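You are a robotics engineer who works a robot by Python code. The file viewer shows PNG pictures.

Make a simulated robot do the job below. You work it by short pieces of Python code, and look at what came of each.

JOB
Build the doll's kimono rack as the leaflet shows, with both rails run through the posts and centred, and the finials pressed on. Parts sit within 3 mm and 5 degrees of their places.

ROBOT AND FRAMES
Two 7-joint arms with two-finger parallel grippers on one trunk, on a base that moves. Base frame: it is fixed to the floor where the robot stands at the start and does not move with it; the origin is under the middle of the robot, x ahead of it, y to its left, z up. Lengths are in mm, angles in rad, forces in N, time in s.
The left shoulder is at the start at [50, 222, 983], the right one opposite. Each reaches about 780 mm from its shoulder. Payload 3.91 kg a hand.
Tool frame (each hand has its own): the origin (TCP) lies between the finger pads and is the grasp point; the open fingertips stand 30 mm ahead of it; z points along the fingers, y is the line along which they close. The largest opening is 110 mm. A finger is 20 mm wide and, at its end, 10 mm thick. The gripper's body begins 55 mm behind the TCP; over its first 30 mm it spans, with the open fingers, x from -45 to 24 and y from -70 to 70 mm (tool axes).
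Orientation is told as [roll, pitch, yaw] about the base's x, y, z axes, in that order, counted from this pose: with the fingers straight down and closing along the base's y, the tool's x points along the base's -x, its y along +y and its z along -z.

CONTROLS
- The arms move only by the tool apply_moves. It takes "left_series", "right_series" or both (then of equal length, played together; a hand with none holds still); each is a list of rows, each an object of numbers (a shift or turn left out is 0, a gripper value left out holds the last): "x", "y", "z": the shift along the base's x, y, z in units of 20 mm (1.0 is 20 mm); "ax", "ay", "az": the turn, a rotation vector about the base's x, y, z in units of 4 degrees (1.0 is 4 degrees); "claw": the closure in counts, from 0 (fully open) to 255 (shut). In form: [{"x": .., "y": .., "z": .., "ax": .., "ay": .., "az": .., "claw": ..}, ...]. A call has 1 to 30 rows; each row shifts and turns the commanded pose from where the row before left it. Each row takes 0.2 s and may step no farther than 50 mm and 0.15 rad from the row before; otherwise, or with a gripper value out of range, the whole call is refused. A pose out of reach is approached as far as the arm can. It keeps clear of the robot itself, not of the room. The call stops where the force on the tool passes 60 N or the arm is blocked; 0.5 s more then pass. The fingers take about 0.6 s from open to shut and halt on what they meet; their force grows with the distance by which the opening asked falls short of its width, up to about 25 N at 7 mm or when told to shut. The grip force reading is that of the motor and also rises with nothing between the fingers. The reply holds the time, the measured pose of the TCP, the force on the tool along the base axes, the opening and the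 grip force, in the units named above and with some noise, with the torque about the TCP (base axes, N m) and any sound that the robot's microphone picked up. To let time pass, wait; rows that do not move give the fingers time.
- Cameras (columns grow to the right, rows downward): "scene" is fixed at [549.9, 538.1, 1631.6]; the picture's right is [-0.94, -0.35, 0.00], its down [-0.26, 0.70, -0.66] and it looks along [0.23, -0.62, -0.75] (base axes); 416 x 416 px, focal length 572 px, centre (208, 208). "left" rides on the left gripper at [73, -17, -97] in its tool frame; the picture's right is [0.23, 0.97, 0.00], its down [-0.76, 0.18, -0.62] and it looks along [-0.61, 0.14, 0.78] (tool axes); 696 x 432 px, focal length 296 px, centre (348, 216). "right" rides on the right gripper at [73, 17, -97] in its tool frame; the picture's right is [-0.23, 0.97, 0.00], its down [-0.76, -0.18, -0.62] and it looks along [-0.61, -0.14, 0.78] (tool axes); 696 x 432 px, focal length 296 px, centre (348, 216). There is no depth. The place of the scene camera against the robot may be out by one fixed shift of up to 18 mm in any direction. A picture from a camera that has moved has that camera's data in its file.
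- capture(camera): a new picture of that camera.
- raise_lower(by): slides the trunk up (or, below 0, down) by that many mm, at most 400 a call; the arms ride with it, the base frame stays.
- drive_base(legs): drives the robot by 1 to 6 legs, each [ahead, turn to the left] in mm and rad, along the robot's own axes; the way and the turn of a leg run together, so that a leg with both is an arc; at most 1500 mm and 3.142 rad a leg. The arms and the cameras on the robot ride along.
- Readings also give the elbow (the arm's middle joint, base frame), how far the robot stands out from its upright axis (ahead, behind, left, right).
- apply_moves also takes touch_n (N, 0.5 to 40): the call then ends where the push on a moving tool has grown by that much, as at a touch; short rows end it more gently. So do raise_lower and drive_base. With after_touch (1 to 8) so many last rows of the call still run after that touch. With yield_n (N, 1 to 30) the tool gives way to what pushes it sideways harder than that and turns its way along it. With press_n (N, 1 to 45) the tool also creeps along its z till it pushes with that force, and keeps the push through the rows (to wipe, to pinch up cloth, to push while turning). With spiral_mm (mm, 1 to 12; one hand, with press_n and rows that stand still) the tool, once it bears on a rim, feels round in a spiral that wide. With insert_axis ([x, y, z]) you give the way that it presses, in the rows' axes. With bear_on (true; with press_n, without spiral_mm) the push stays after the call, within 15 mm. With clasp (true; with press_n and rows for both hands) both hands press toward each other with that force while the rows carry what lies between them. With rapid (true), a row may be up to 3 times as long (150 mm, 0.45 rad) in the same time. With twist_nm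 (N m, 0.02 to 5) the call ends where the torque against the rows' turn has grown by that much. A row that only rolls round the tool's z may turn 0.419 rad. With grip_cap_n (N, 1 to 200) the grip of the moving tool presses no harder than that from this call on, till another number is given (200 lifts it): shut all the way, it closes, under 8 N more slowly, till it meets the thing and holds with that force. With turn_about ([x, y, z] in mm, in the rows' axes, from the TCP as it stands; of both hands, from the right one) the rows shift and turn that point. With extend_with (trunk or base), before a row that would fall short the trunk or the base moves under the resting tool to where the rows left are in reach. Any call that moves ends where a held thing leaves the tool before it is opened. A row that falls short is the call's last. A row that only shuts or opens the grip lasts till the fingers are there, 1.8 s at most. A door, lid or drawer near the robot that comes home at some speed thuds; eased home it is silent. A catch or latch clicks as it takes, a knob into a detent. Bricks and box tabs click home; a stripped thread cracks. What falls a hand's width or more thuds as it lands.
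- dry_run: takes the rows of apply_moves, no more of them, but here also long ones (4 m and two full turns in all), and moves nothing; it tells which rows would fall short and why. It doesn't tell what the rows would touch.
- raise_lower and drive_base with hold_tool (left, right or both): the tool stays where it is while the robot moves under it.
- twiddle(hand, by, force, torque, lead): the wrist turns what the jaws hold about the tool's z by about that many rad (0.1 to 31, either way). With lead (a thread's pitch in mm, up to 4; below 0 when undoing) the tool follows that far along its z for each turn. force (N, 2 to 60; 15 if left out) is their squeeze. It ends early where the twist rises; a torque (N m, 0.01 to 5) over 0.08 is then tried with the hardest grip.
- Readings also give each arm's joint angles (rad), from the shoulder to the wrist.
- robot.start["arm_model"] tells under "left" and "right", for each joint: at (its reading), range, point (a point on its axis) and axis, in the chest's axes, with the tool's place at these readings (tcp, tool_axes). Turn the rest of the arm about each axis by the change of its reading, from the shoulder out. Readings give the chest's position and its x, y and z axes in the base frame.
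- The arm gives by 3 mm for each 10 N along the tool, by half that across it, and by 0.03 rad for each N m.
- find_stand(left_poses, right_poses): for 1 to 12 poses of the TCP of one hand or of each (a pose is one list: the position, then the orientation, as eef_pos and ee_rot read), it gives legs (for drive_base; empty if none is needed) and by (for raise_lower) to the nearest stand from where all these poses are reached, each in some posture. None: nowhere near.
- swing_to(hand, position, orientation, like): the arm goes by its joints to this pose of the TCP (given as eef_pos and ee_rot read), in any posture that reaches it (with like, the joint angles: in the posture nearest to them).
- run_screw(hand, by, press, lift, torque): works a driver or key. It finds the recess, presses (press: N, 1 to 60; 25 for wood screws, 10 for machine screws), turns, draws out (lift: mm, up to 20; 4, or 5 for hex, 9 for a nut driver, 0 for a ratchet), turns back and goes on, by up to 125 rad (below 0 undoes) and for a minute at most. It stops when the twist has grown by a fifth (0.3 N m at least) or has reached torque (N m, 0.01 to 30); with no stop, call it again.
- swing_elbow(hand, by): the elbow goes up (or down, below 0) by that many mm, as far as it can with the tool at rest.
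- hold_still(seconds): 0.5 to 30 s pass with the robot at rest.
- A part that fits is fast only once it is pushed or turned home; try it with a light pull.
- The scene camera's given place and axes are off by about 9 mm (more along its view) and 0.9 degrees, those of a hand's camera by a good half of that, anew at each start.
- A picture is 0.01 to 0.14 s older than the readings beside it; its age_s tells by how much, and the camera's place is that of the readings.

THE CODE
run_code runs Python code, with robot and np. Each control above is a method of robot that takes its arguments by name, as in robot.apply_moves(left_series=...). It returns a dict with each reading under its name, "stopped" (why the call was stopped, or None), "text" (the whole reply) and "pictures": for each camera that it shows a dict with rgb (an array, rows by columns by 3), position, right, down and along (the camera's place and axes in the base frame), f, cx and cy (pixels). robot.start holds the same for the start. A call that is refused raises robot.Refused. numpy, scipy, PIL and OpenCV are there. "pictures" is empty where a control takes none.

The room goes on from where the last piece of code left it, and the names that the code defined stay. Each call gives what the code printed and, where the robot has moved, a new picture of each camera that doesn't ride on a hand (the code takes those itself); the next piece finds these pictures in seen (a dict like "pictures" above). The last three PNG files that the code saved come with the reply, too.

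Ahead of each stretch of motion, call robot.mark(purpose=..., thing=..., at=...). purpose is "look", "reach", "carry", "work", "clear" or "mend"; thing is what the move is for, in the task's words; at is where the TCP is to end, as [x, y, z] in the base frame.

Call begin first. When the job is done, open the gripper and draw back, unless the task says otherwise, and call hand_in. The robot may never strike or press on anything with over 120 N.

Request:
begin()

```text
The code runs in /workdir/runs/start0.
t: 0.0
left_eef_pos: [375.4, 148.6, 1021.6]
left_ee_rot: [0.0, 0.001, 0.0]
left_force: [0.7, -1.0, -0.2]
left_wrist_torque: [0.03, -0.03, 0.0]
left_gripper_width: 109.9
left_finger_force: 0.0
left_joint angles: [1.953, 0.649, -1.271, 1.759, -1.134, 2.011, -1.885]
left_elbow: [277.9, 390.0, 1080.4]
right_eef_pos: [486.4, -200.0, 1006.4]
right_ee_rot: [-0.001, 0.0, -0.003]
right_force: [-0.5, 0.8, 0.3]
right_wrist_torque: [-0.03, -0.03, 0.0]
right_gripper_width: 109.8
right_finger_force: 0.0
right_joint angles: [1.901, 0.597, -1.365, 1.328, -1.381, 2.011, -2.339]
right_elbow: [290.6, -373.4, 1072.7]
trunk travel left (down, up): [-225.0, 257.0]
robot x, y, heading: [-0.7, 3.6, -0.002]
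stands out: [534.0, 293.0, 455.0, 442.0]
chest position: [0.3, -0.3, 982.9]
chest axes: [[1.0, 0.0, 0.0], [0.0, 1.0, 0.0], [0.0, 0.0, 1.0]]
at 0 s; pictures: scene
```

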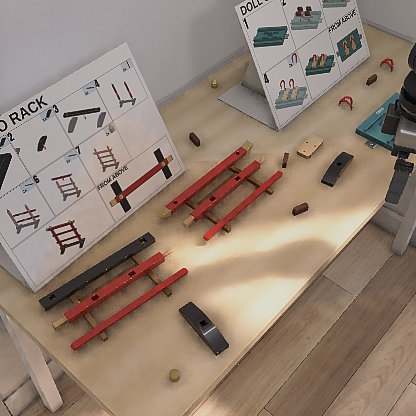

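```python
from PIL import Image
import cv2, json, os
print(robot.start.keys())
print(json.dumps(robot.start['arm_model'],default=lambda o:np.array(o).tolist()))
P={}
for c in ['scene','left','right']:
    r=robot.capture(camera=c)
    p=r['pictures'][c]; P[c]=p
    print(c,{k:v for k,v in p.items() if k!='rgb'})
    im=Image.fromarray(p['rgb'])
    s=3 if c=='scene' else 2
    im.resize((im.width*s,im.height*s),Image.LANCZOS).save(f'{c}0.png')
print(os.getcwd(), os.listdir('.'))
```

```text
dict_keys(['stopped', 'text', 't', 'left_eef_pos', 'left_ee_rot', 'left_force', 'left_wrist_torque', 'left_gripper_width', 'left_finger_force', 'left_joint angles', 'left_elbow', 'right_eef_pos', 'right_ee_rot', 'right_force', 'right_wrist_torque', 'right_gripper_width', 'right_finger_force', 'right_joint angles', 'right_elbow', 'trunk travel left (down, up)', 'robot x, y, heading', 'stands out', 'chest position', 'chest axes', 'pictures', 'arm_model'])
{"left": {"at": [1.95285, 0.64979, -1.27077, 1.75877, -1.13394, 2.00992, -1.88513], "range": [[-1.15192, 2.96706], [-0.40143, 2.56563], [-2.56563, 2.56563], [0.03491, 2.51327], [-2.86234, 2.86234], [-2.00713, 2.00713], [-3.00197, 3.00197]], "point": [[50.0, 157.8, 0.0], [50.0, 222.2, 0.0], [116.0, 276.3, 26.5], [278.4, 387.1, 98.1], [320.4, 316.8, 145.0], [375.3, 148.4, 228.4], [375.3, 148.3, 173.4]], "axis": [[0.0, -1.0, 0.0], [-0.3728, 0.0, 0.9279], [-0.7388, -0.605, -0.2969], [0.5221, -0.2353, -0.8198], [-0.2806, 0.8603, -0.4257], [0.9507, 0.3102, 0.0003], [-0.0005, 0.0004, 1.0]], "slides": [false, false, false, false, false, false, false], "tcp": [375.4, 148.3, 38.4], "tool_axes": [[-1.0, -0.001, -0.0005], [-0.001, 1.0, -0.0004], [0.0005, -0.0004, -1.0]]}, "right": {"at": [1.90084, 0.59778, -1.36485, 1.3282, -1.3809, 2.00992, -2.33909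], "range": [[-1.15192, 2.96706], [-0.40143, 2.56563], [-2.56563, 2.56563], [0.03491, 2.51327], [-2.86234, 2.86234], [-2.00713, 2.00713], [-3.00197, 3.00197]], "point": [[50.0, -157.8, 0.0], [50.0, -222.2, 0.0], [119.8, -272.5, 23.9], [291.8, -373.5, 87.2], [362.8, -328.4, 129.8], [486.1, -201.1, 213.1], [486.1, -201.1, 158.1]], "axis": [[0.0, -1.0, 0.0], [0.3241, 0.0, -0.946], [0.782, -0.5628, 0.2679], [-0.4261, -0.1691, 0.8887], [0.6295, 0.6502, 0.4255], [-0.7185, 0.6955, 0.0001], [0.0001, 0.0003, -1.0]], "slides": [false, false, false, false, false, false, false], "tcp": [486.1, -201.0, 23.1], "tool_axes": [[-1.0, 0.0009, -0.0001], [0.0009, 1.0, 0.0003], [0.0001, 0.0003, -1.0]]}}
scene {'position': array([ 549.9,  538.1, 1631.6]), 'right': array([-0.9374, -0.3482,  0.    ]), 'down': array([-0.2617,  0.7047, -0.6595]), 'along': array([ 0.2296, -0.6182, -0.7517]), 'f': 571.5, 'cx': 208.0, 'cy': 208.0, 'age_s': 0.073}
left {'position': array([ 302.2,  130.7, 1118.7]), 'right': array([-0.2292,  0.9734, -0.001 ]), 'down': array([0.7608, 0.1798, 0.6235]), 'along': array([ 0.6071,  0.1421, -0.7818]), 'f': 295.5, 'cx': 348.0, 'cy': 216.0, 'age_s': 0.048}
right {'position': array([ 412.4, -183.6, 1103.5]), 'right': array([2.285e-01, 9.735e-01, 2.000e-04]), 'down': array([ 0.761 , -0.1787,  0.6237]), 'along': array([ 0.6073, -0.1425, -0.7816]), 'f': 295.5, 'cx': 348.0, 'cy': 216.0, 'age_s': 0.049}
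/workdir/runs/start0 ['now.json', '.link', 'left0.png', '.new', '.mark', '.shown', 'right0.png', 'scene0.png', 'printed.txt', 'pics']
at 0 s; pictures: scene0.png, left0.png, right0.png
```

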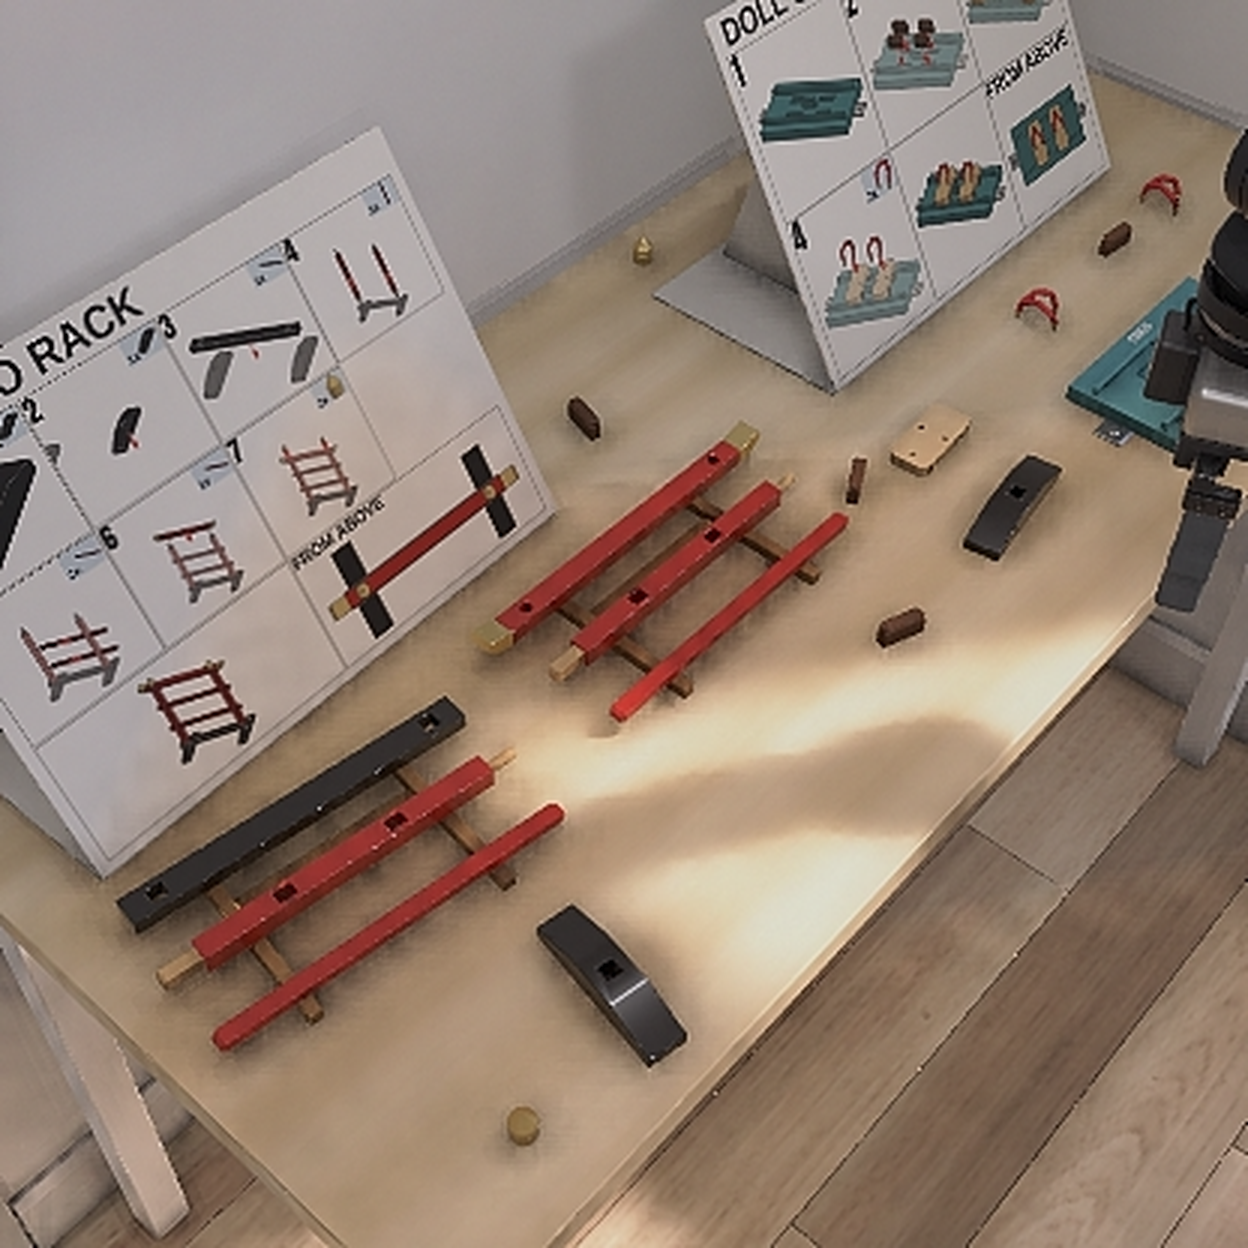

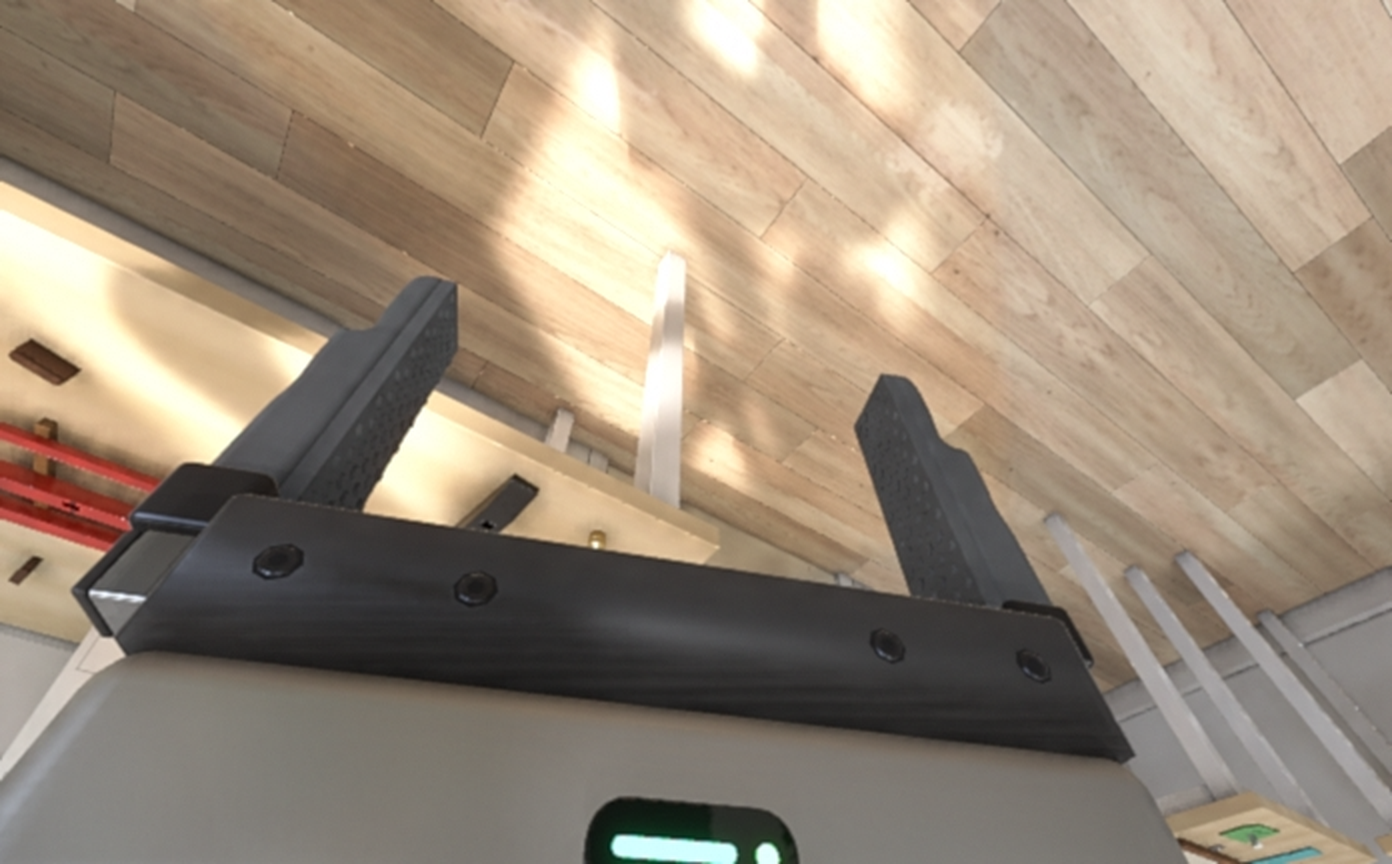

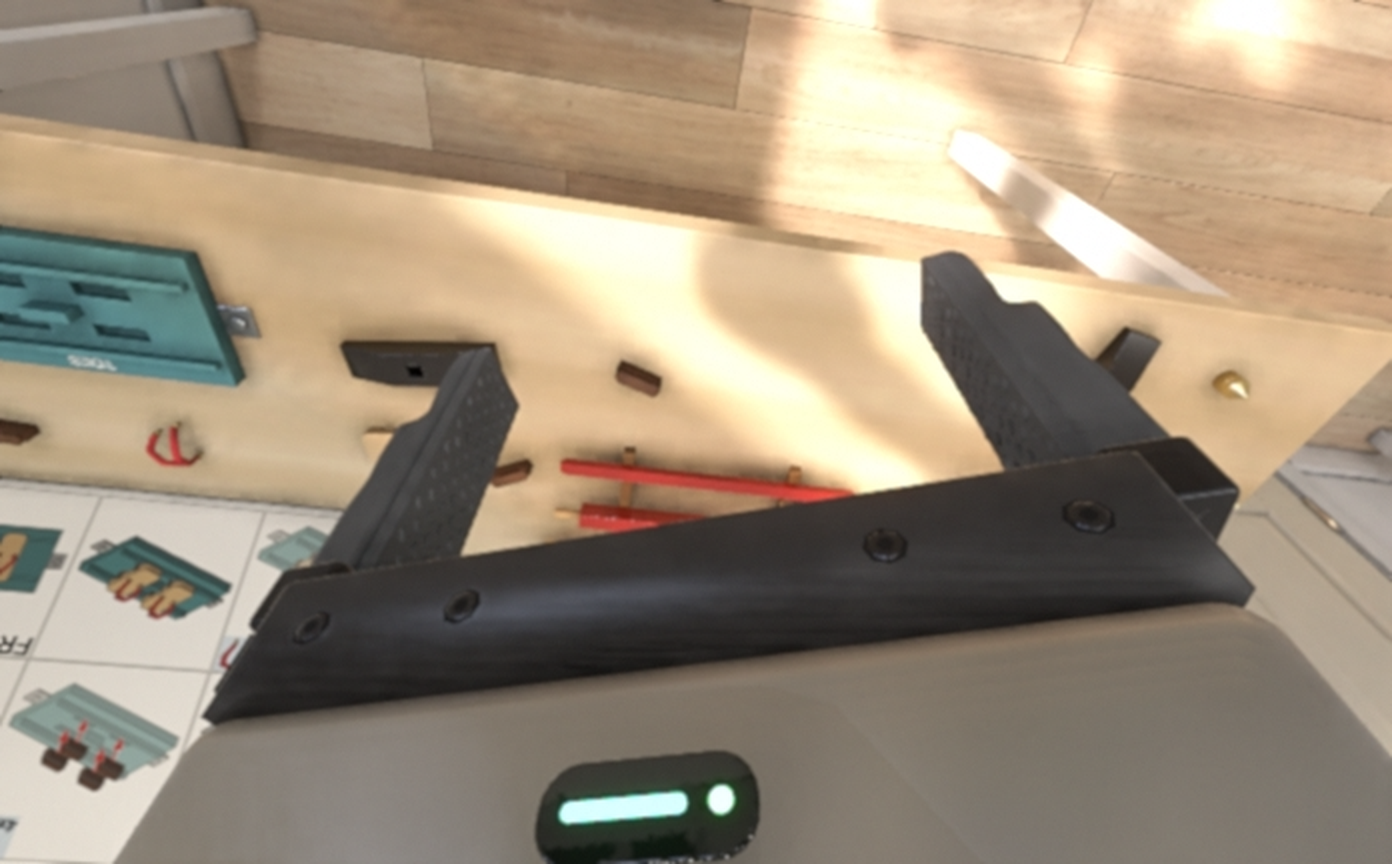

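```python
def cap(c,n=1):
    acc=None
    for i in range(n):
        p=robot.capture(camera=c)['pictures'][c]
        acc=p['rgb'].astype(float) if acc is None else acc+p['rgb']
    p=dict(p); p['rgb']=(acc/n).round().astype(np.uint8); return p
def crop(p,x0,y0,x1,y1,s,name,grid=None,gamma=1.0):
    a=p['rgb'] if isinstance(p,dict) else p
    a=(255*(a/255.)**gamma).astype(np.uint8)
    im=Image.fromarray(a).crop((x0,y0,x1,y1)).resize((int((x1-x0)*s),int((y1-y0)*s)),Image.BICUBIC)
    if grid:
        from PIL import ImageDraw
        d=ImageDraw.Draw(im)
        for x in range((x0//grid+1)*grid,x1,grid):
            X=(x+0.5-x0)*s; d.line([(X,0),(X,8)],fill=(0,255,255)); d.text((X+2,8),str(x),fill=(0,255,255))
            for y in range((y0//grid+1)*grid,y1,grid):
                Y=(y+0.5-y0)*s; d.ellipse([X-1,Y-1,X+1,Y+1],fill=(0,255,255))
        for y in range((y0//grid+1)*grid,y1,grid):
            Y=(y+0.5-y0)*s; d.line([(0,Y),(8,Y)],fill=(0,255,255)); d.text((10,Y-5),str(y),fill=(0,255,255))
    im.save(name)
S0=cap('scene',8); R0=cap('right',6); L0=cap('left',6)
crop(S0,0,40,190,295,5.5,'a.png')
crop(S0,30,220,240,390,6,'b.png',grid=20)
crop(S0,150,60,365,250,6,'c.png',grid=20)
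```

```text
at 0 s; pictures: a.png, b.png, c.png
```

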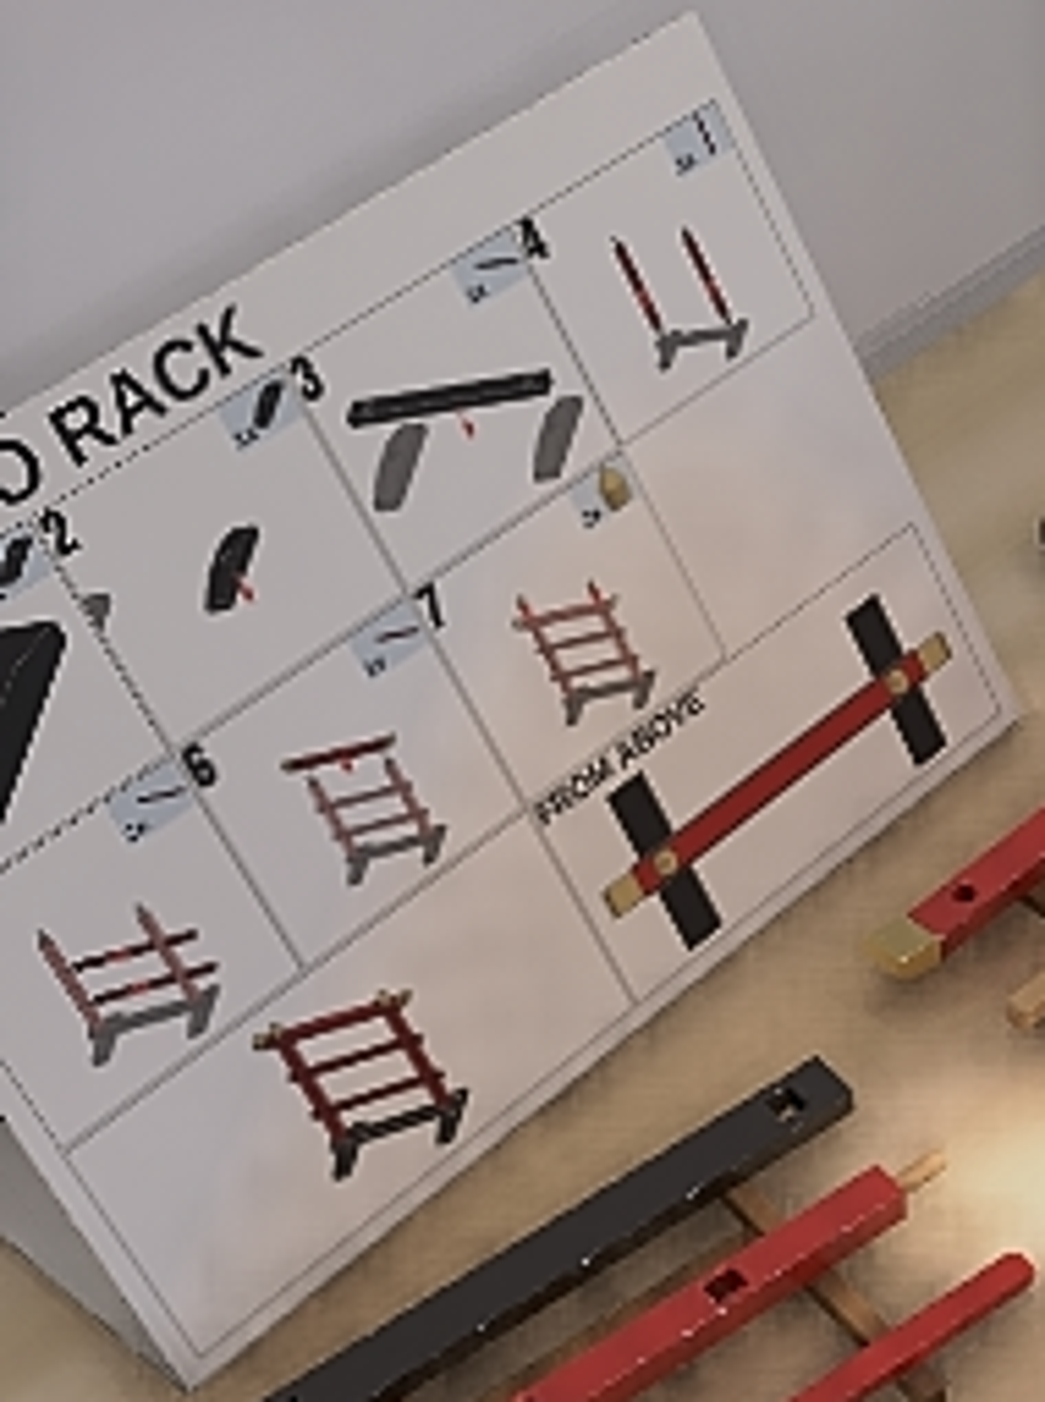

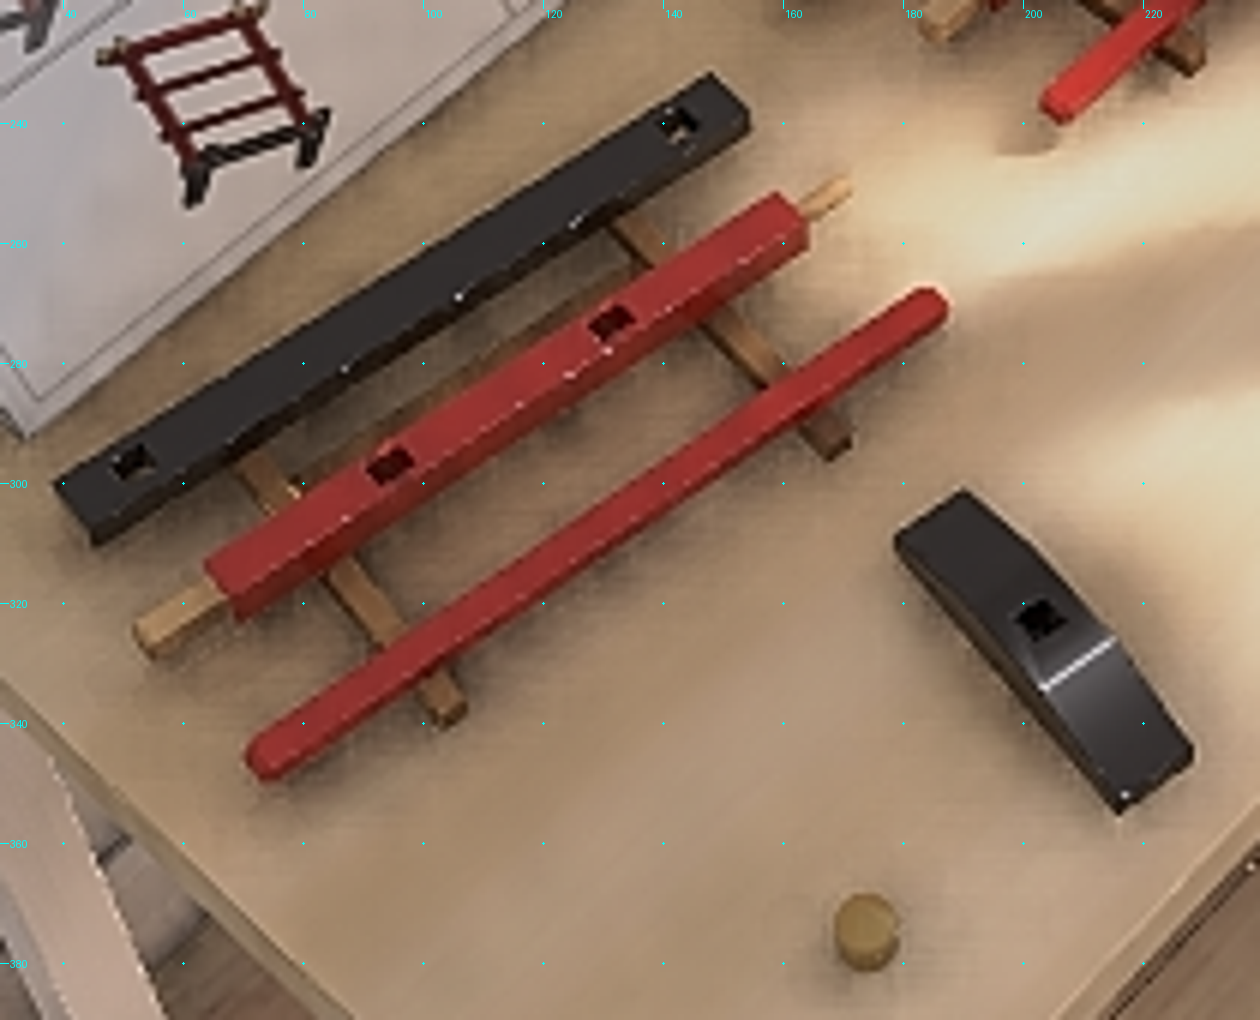

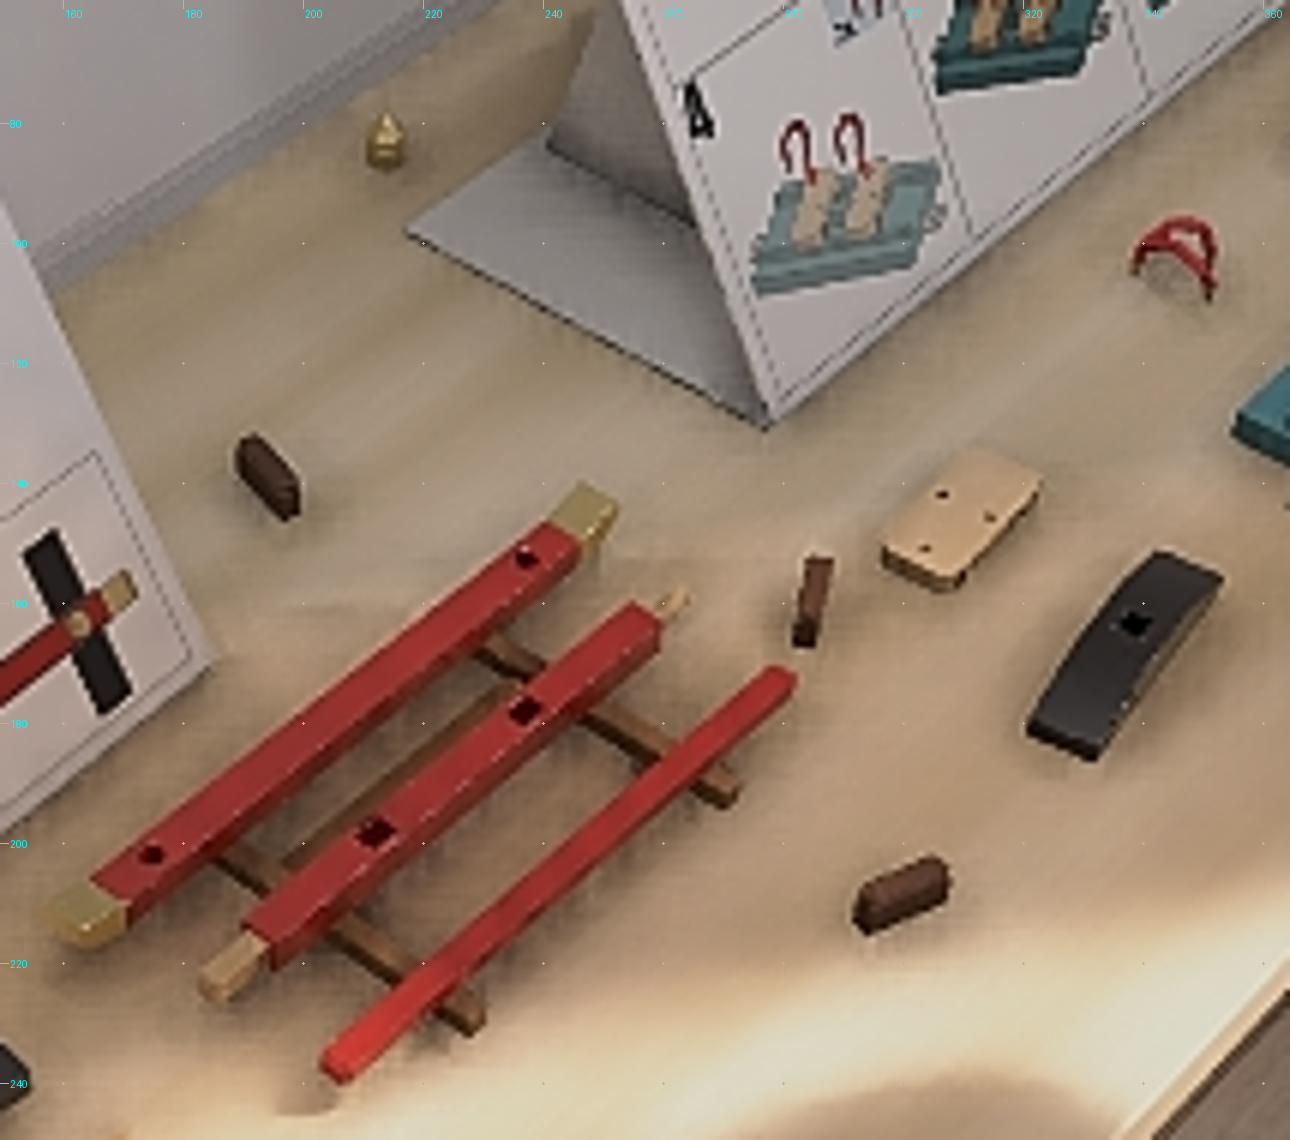

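```python
def ray(p,u,v):
    d=p['along']+p['right']*(u+0.5-p['cx'])/p['f']+p['down']*(v+0.5-p['cy'])/p['f']
    return np.array(p['position'],float),d/np.linalg.norm(d)
def tri(*obs):
    A=np.zeros((3,3));b=np.zeros(3);rs=[]
    for p,u,v in obs:
        o,d=ray(p,u,v);M=np.eye(3)-np.outer(d,d);A+=M;b+=M@o;rs.append((o,M))
    X=np.linalg.solve(A,b)
    return X.round(1),[round(float(np.linalg.norm(M@(X-o))),1) for o,M in rs]
def onz(p,u,v,z):
    o,d=ray(p,u,v);return (o+d*(z-o[2])/d[2]).round(1)
def proj(p,X):
    X=np.array(X,float)-p['position'];z=X@p['along']
    return np.stack([p['cx']-0.5+p['f']*(X@p['right'])/z,p['cy']-0.5+p['f']*(X@p['down'])/z],-1)
print('finial',tri((S0,174,375),(R0,615.5,191.5),(L0,298,269.5)))
print('footB',tri((S0,338.7,163.3),(R0,207,185)))
print('tooth',tri((S0,300,208.5),(R0,319,189),(L0,22,180)))
print('railend',tri((S0,280,172.5),(R0,282,233)))
print('footA',tri((S0,203,322.5),(L0,243,262)))
crop(R0,150,130,450,290,4.5,'a.png',grid=20)
crop(R0,520,130,696,290,6,'b.png',grid=20)
crop(L0,0,150,380,330,3.5,'c.png',grid=20)
```

```text
finial (array([751.2, 151.6, 729.7]), [12.3, 3.5, 14.9])
footB (array([ 597.1, -442.1,  724.3]), [4.4, 4.4])
tooth (array([ 641.1, -280. ,  734.4]), [11.8, 1.1, 11.3])
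railend (array([ 714.1, -367.2,  724.6]), [4.5, 4.5])
footA (array([740.2,  46.3, 739.4]), [12.6, 12.6])
at 0 s; pictures: a.png, b.png, c.png
```

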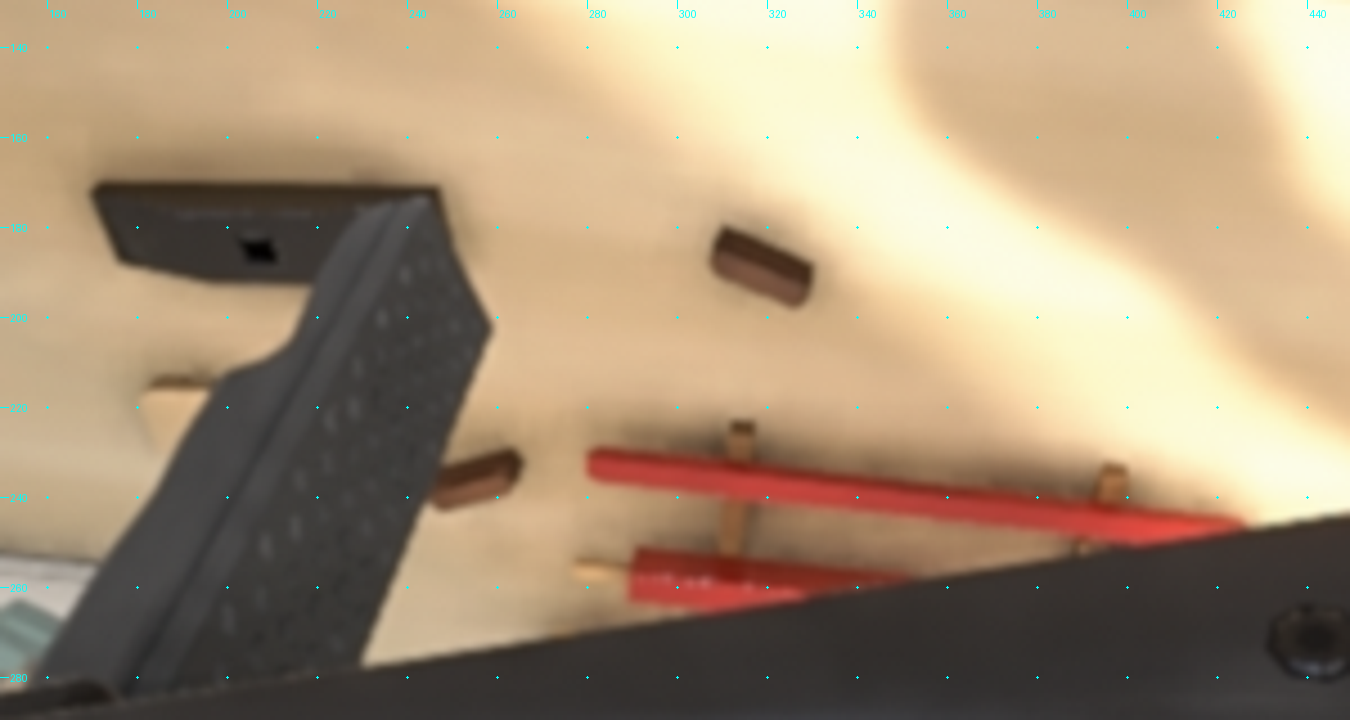

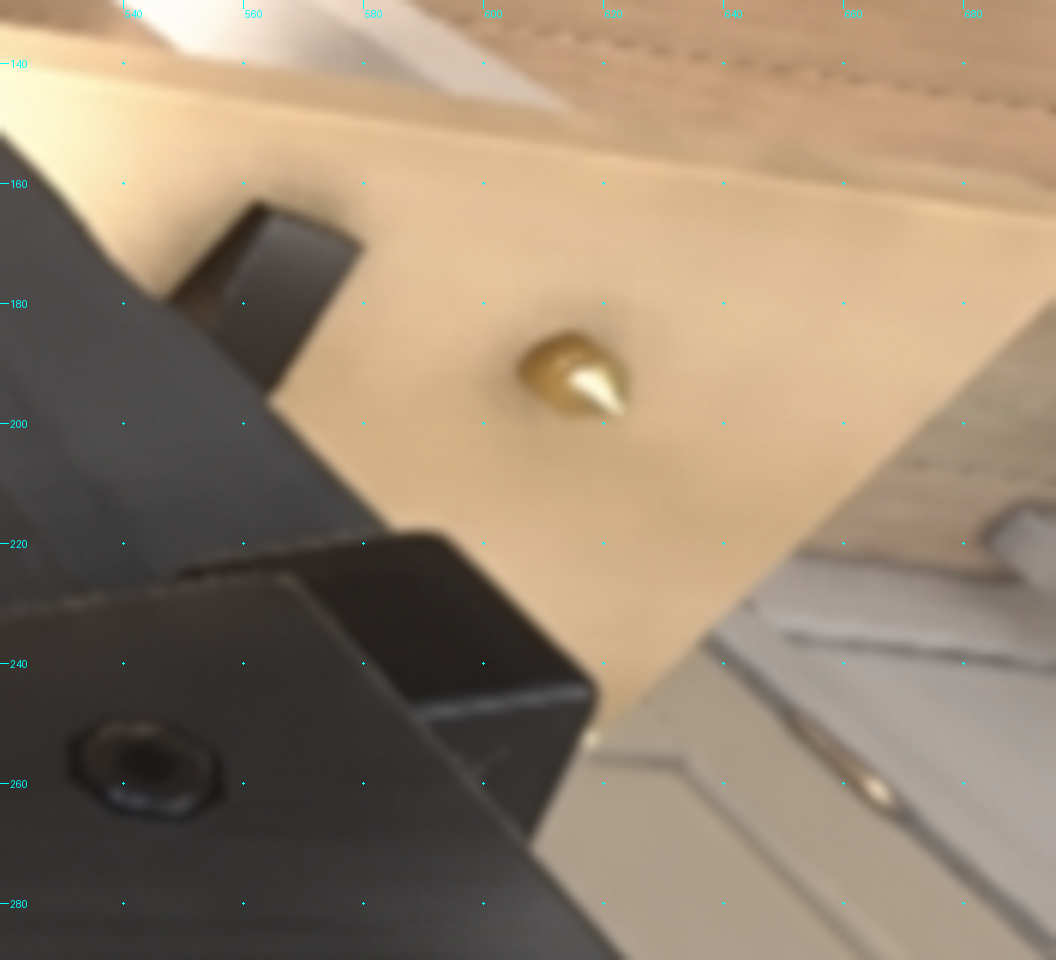

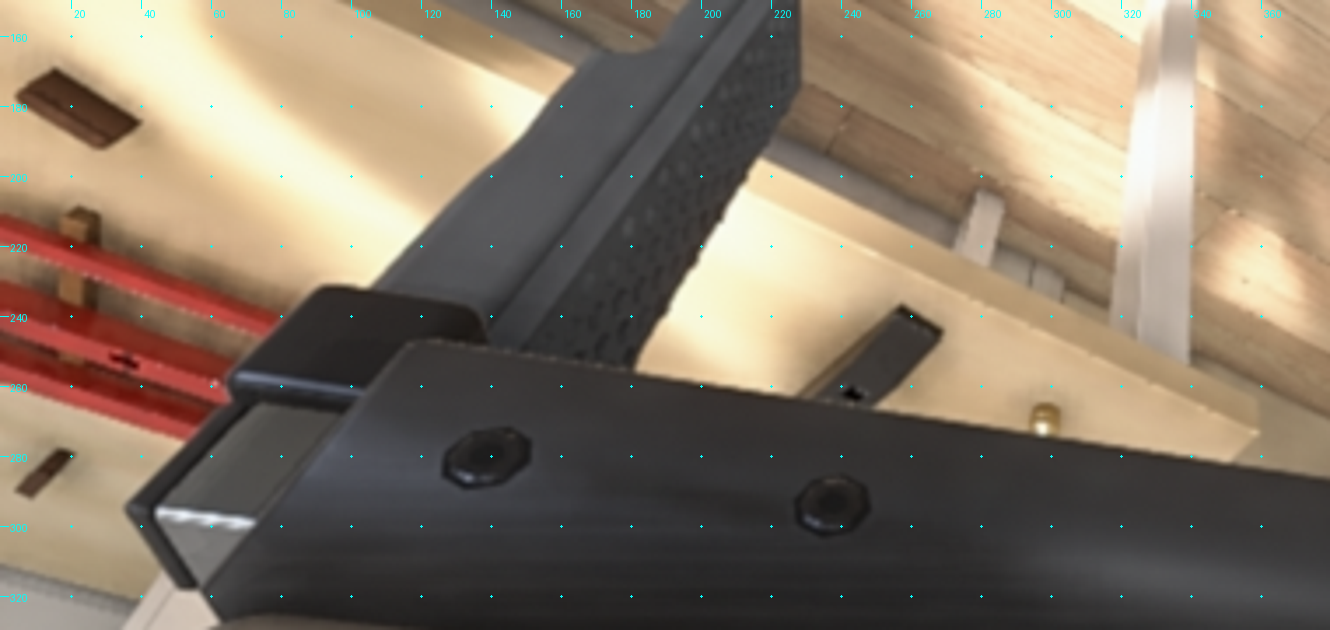

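```python
from PIL import ImageDraw
def ortho(p,z,x0,x1,y0,y1,s,name=None,grid=50,gamma=1.0,T=None):
    # up = +x, left = +y ; T optional 4x4 from map frame to base
    H=int((x1-x0)*s);W=int((y1-y0)*s)
    xs=x1-(np.arange(H)+.5)/s; ys=y1-(np.arange(W)+.5)/s
    X=np.stack(np.broadcast_arrays(xs[:,None],ys[None,:],np.array(z,float)),-1)
    if T is not None: X=X@T[:3,:3].T+T[:3,3]
    uv=proj(p,X).astype(np.float32)
    bad=((X-p['position'])@p['along'])<=1
    uv[bad]=-10
    a=cv2.remap(p['rgb'],uv[...,0],uv[...,1],cv2.INTER_CUBIC)
    a=(255*(a/255.)**gamma).astype(np.uint8)
    im=Image.fromarray(a);d=ImageDraw.Draw(im)
    if grid:
        for x in np.arange(np.ceil(x0/grid)*grid,x1,grid):
            Y=(x1-x)*s; d.text((2,Y-5),'%d'%x,fill=(0,255,255))
            for y in np.arange(np.ceil(y0/grid)*grid,y1,grid):
                Xx=(y1-y)*s; d.ellipse([Xx-1,Y-1,Xx+1,Y+1],fill=(0,255,255))
        for y in np.arange(np.ceil(y0/grid)*grid,y1,grid):
            d.text(((y1-y)*s-8,2),'%d'%y,fill=(0,255,255))
    if name: im.save(name)
    return a
ortho(S0,735,450,1250,-750,300,1.3,'a.png');
ortho(R0,735,450,1250,-750,300,1.3,'b.png');
for nm,uv in dict(fin2=(213.5,84),lf1=(35,292),lf2=(184,170),lf3=(277,131),tc=(416,143),te=(185,416),te2=(0,310),te3=(95,416)).items(): print(nm,onz(S0,*uv,720))
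print(onz(R0,0,66,720),onz(R0,695,166,720),onz(L0,359,273,720),onz(L0,0,100,720))
```

```text
fin2 [ 963.4 -620.3  720. ]
lf1 [1058.6   99.2  720. ]
lf2 [ 917.  -298.5  720. ]
lf3 [ 756.9 -499.2  720. ]
tc [ 438.4 -572.   720. ]
te [707. 219. 720.]
te2 [1097.9  155.2  720. ]
te3 [842.6 269.3 720. ]
[ 396.2 -601.9  720. ] [736.5 263.3 720. ] [752.6 260.5 720. ] [ 527.7 -286.9  720. ]
at 0 s; pictures: a.png, b.png
```

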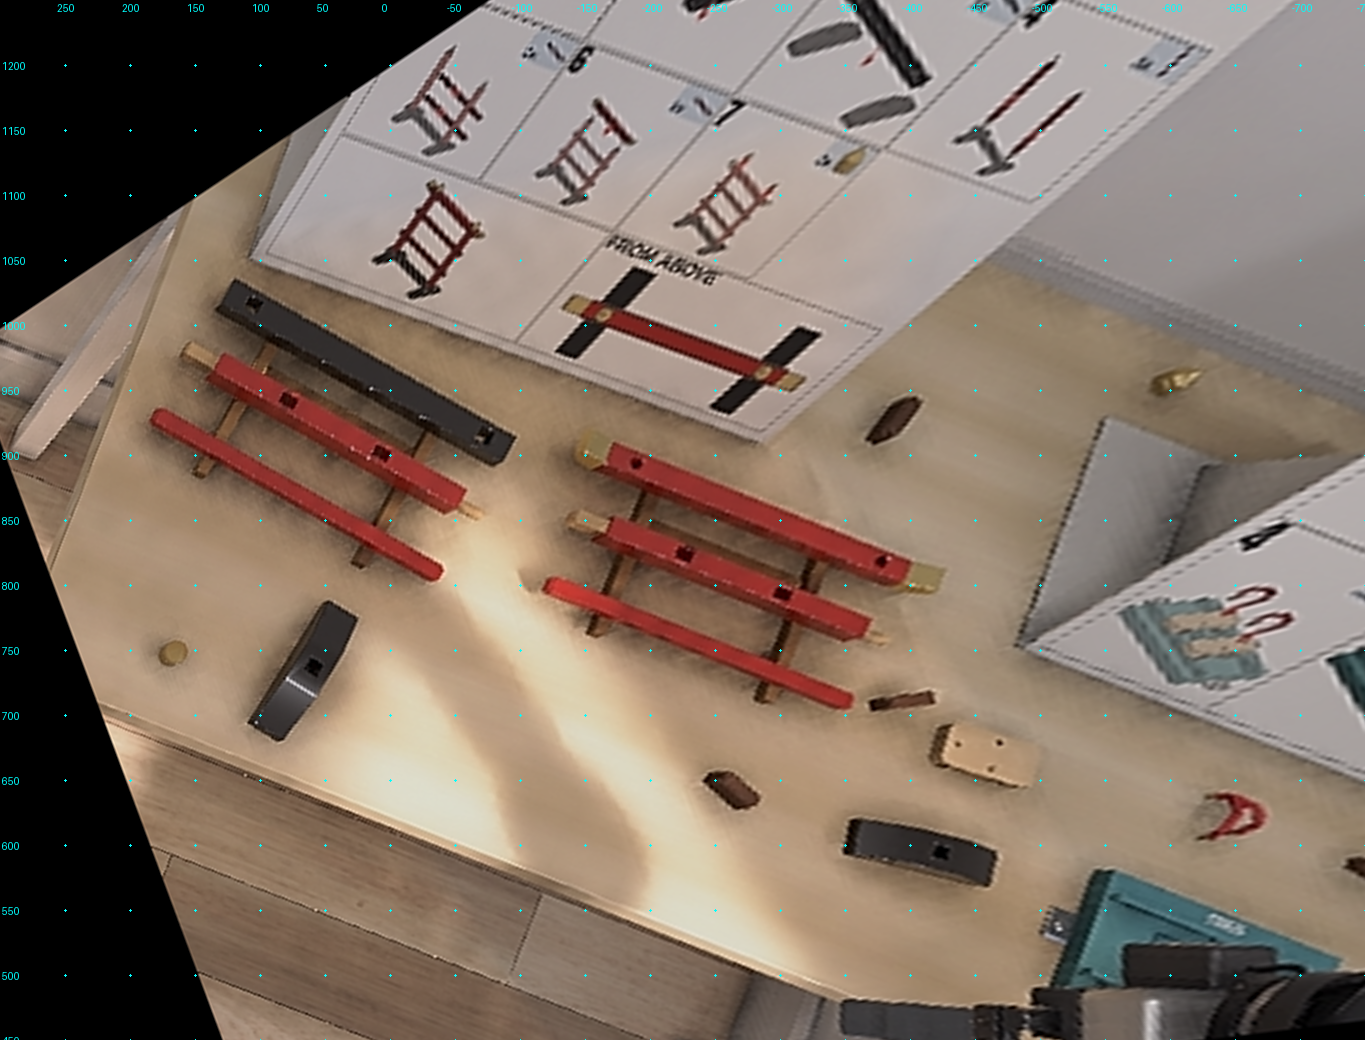

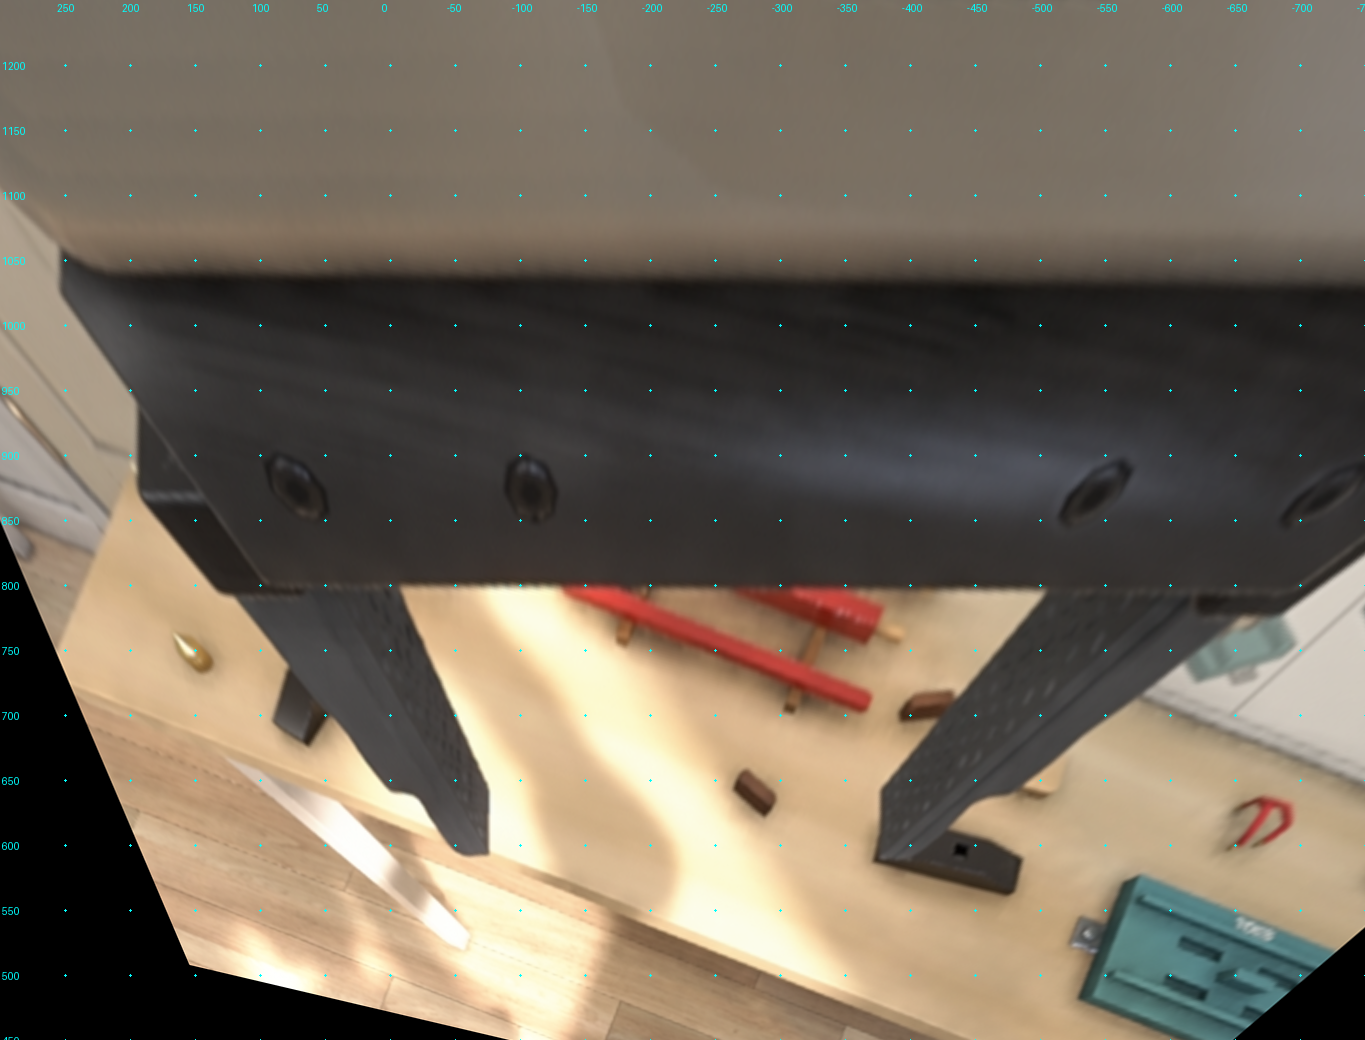

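```python
from scipy.spatial.transform import Rotation as Rot
from scipy.optimize import least_squares
np.set_printoptions(suppress=True,precision=3,linewidth=160)
D=np.pi/180
TH=-21.4*D
RT=Rot.from_euler('z',TH).as_matrix()   # table frame -> base
TT=np.eye(4);TT[:3,:3]=RT
def t2b(p): return RT@np.array(p,float)
def b2t(p): return RT.T@np.array(p,float)
R00=np.diag([-1.,1,-1])
def rpy2R(r): return Rot.from_euler('xyz',r).as_matrix()@R00
def R2rpy(R): return Rot.from_matrix(R@R00.T).as_euler('xyz')
def Rx(a): return Rot.from_euler('x',a*D).as_matrix()
def Ry(a): return Rot.from_euler('y',a*D).as_matrix()
def Rz(a): return Rot.from_euler('z',a*D).as_matrix()
AM=robot.start['arm_model']
def fk(h,q,full=False):
    m=AM[h];R=np.eye(3);t=np.zeros(3);pts=[];axs=[]
    for i in range(7):
        a=np.array(m['axis'][i]);a=a/np.linalg.norm(a);p=np.array(m['point'][i])
        pts.append(R@p+t);axs.append(R@a)
        Ri=Rot.from_rotvec(a*(q[i]-m['at'][i])).as_matrix()
        t=R@(p-Ri@p)+t;R=R@Ri
    P=R@np.array(m['tcp'])+t;RR=R@np.array(m['tool_axes']).T
    return (P,RR,pts,axs) if full else (P,RR)
for nm,(p,u,v,z) in dict(legFL=(L0,335,128,0),legFL_r=(R0,480,70,0),legFR=(R0,125,12,0),legBL=(S0,55,408,0),legFRs=(S0,398,252,0),
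   fin2=(S0,213.5,86,720),lf2_bl=(S0,277,131,720),lf2_br=(S0,370,57,720),lf2_base=(S0,217,98,720),lf2_strut=(S0,241,84,720),lf1_bl=(S0,35,292,720),lf1_br=(S0,184,170,720),
   back1=(S0,160,108,720),back2=(S0,247,52,720),corner=(S0,362,22,720),fA=(S0,203,322.5,740),fB=(S0,338.7,163.3,740),fin1=(S0,174,375,730)).items():
    print(nm,b2t(onz(p,u,v,z)))
# leaflet top corners: assume in vertical plane through bottom corner, normal to the bottom edge
def topc(p,uv,b0,b1):
    e=(b1-b0)/np.linalg.norm(b1-b0);o,d=ray(p,*uv);s=((b0-o)@e)/(d@e);return b2t(o+s*d)
print(topc(S0,(235,6),onz(S0,277,131,720),onz(S0,370,57,720)))
print(topc(S0,(126,42),onz(S0,184,170,720),onz(S0,35,292,720)))
def pose(pt,Rt): return list(t2b(pt))+list(R2rpy(RT@Rt@R00))
def fs(l=None,r=None):
    kw={}
    if l: kw['left_poses']=l
    if r: kw['right_poses']=r
    try:
        o=robot.find_stand(**kw);print(o['text'] if isinstance(o,dict) and 'text' in o else o)
    except Exception as e: print('err',e)
fs([pose([895,356,760],Rz(90)),pose([669,316,750],Rz(0))],[pose([904,37,760],Rz(-90)),pose([713,-188,750],Rz(-90))])
fs(None,[pose([1116,-218,760],Rz(0))])
fs(None,[pose([1116,-218,760],Rz(-30)@Ry(-45))])
```

```text
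legFL [635.489 448.711   0.   ]
legFL_r [625.865 463.95    0.   ]
legFR [ 625.759 -688.224    0.   ]
legBL [1083.452  506.872    0.   ]
legFRs [ 623.988 -660.134    0.   ]
fin2 [1117.693 -219.621  720.   ]
lf2_bl [ 886.863 -188.608  720.   ]
lf2_br [ 882.084 -605.601  720.   ]
lf2_base [1077.933 -188.052  720.   ]
lf2_strut [1069.624 -274.01   720.   ]
lf1_bl [949.42  478.619 720.   ]
lf1_br [962.694  56.672 720.   ]
back1 [1158.049  -62.783  720.   ]
back2 [1150.5  -398.16  720.  ]
corner [ 994.302 -746.145  720.   ]
fA [662.866 324.862 740.   ]
fB [ 706.149 -173.934  740.   ]
fin1 [636.484 426.439 730.   ]
[1032.648 -190.278  989.818]
[1106.777   61.205  989.358]
legs: [[450.0, 0.0], [0.0, -0.262]]
by: 0.0
legs: [[0.0, -0.785], [424.3, 0.0], [0.0, 1.833]]
by: 0.0
legs: [[0.0, -0.38], [403.9, 0.0], [0.0, 0.38]]
by: -100.0
at 0 s; pictures: scene
```

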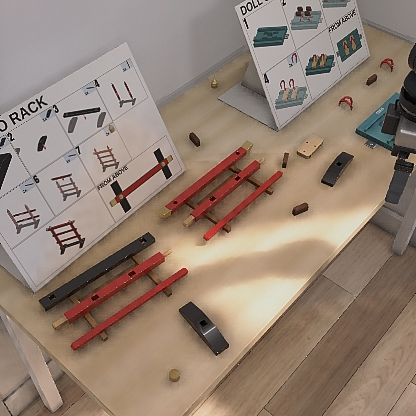

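```python
def fs2(l=None,r=None):
    kw={}
    if l: kw['left_poses']=l
    if r: kw['right_poses']=r
    o=robot.find_stand(**kw)
    legs=o.get('legs')
    if legs is None: print('none',o['text']);return
    x=y=h=0
    for a,t in legs:
        if abs(t)<1e-6: x+=a*np.cos(h);y+=a*np.sin(h)
        else: x+=a/t*(np.sin(h+t)-np.sin(h));y-=a/t*(np.cos(h+t)-np.cos(h))
        h+=t
    print(b2t([x,y,0])[:2],'head rel table',round((h-TH)/D,1),'by',o.get('by'))
for u in [900,950,1000,1050,1100,1150]:
    print(u,end=' ');fs2([pose([u,300,800],Rz(90))],[pose([u,-50,800],Rz(-90))])
```

```text
900 [431.18  -72.906] head rel table 6.4 by 0.0
950 [446.414  93.984] head rel table 6.4 by 0.0
1000 [446.414  93.984] head rel table 6.4 by 0.0
1050 none legs: None
by: None
1100 none legs: None
by: None
1150 none legs: None
by: None
at 0 s; pictures: scene
```

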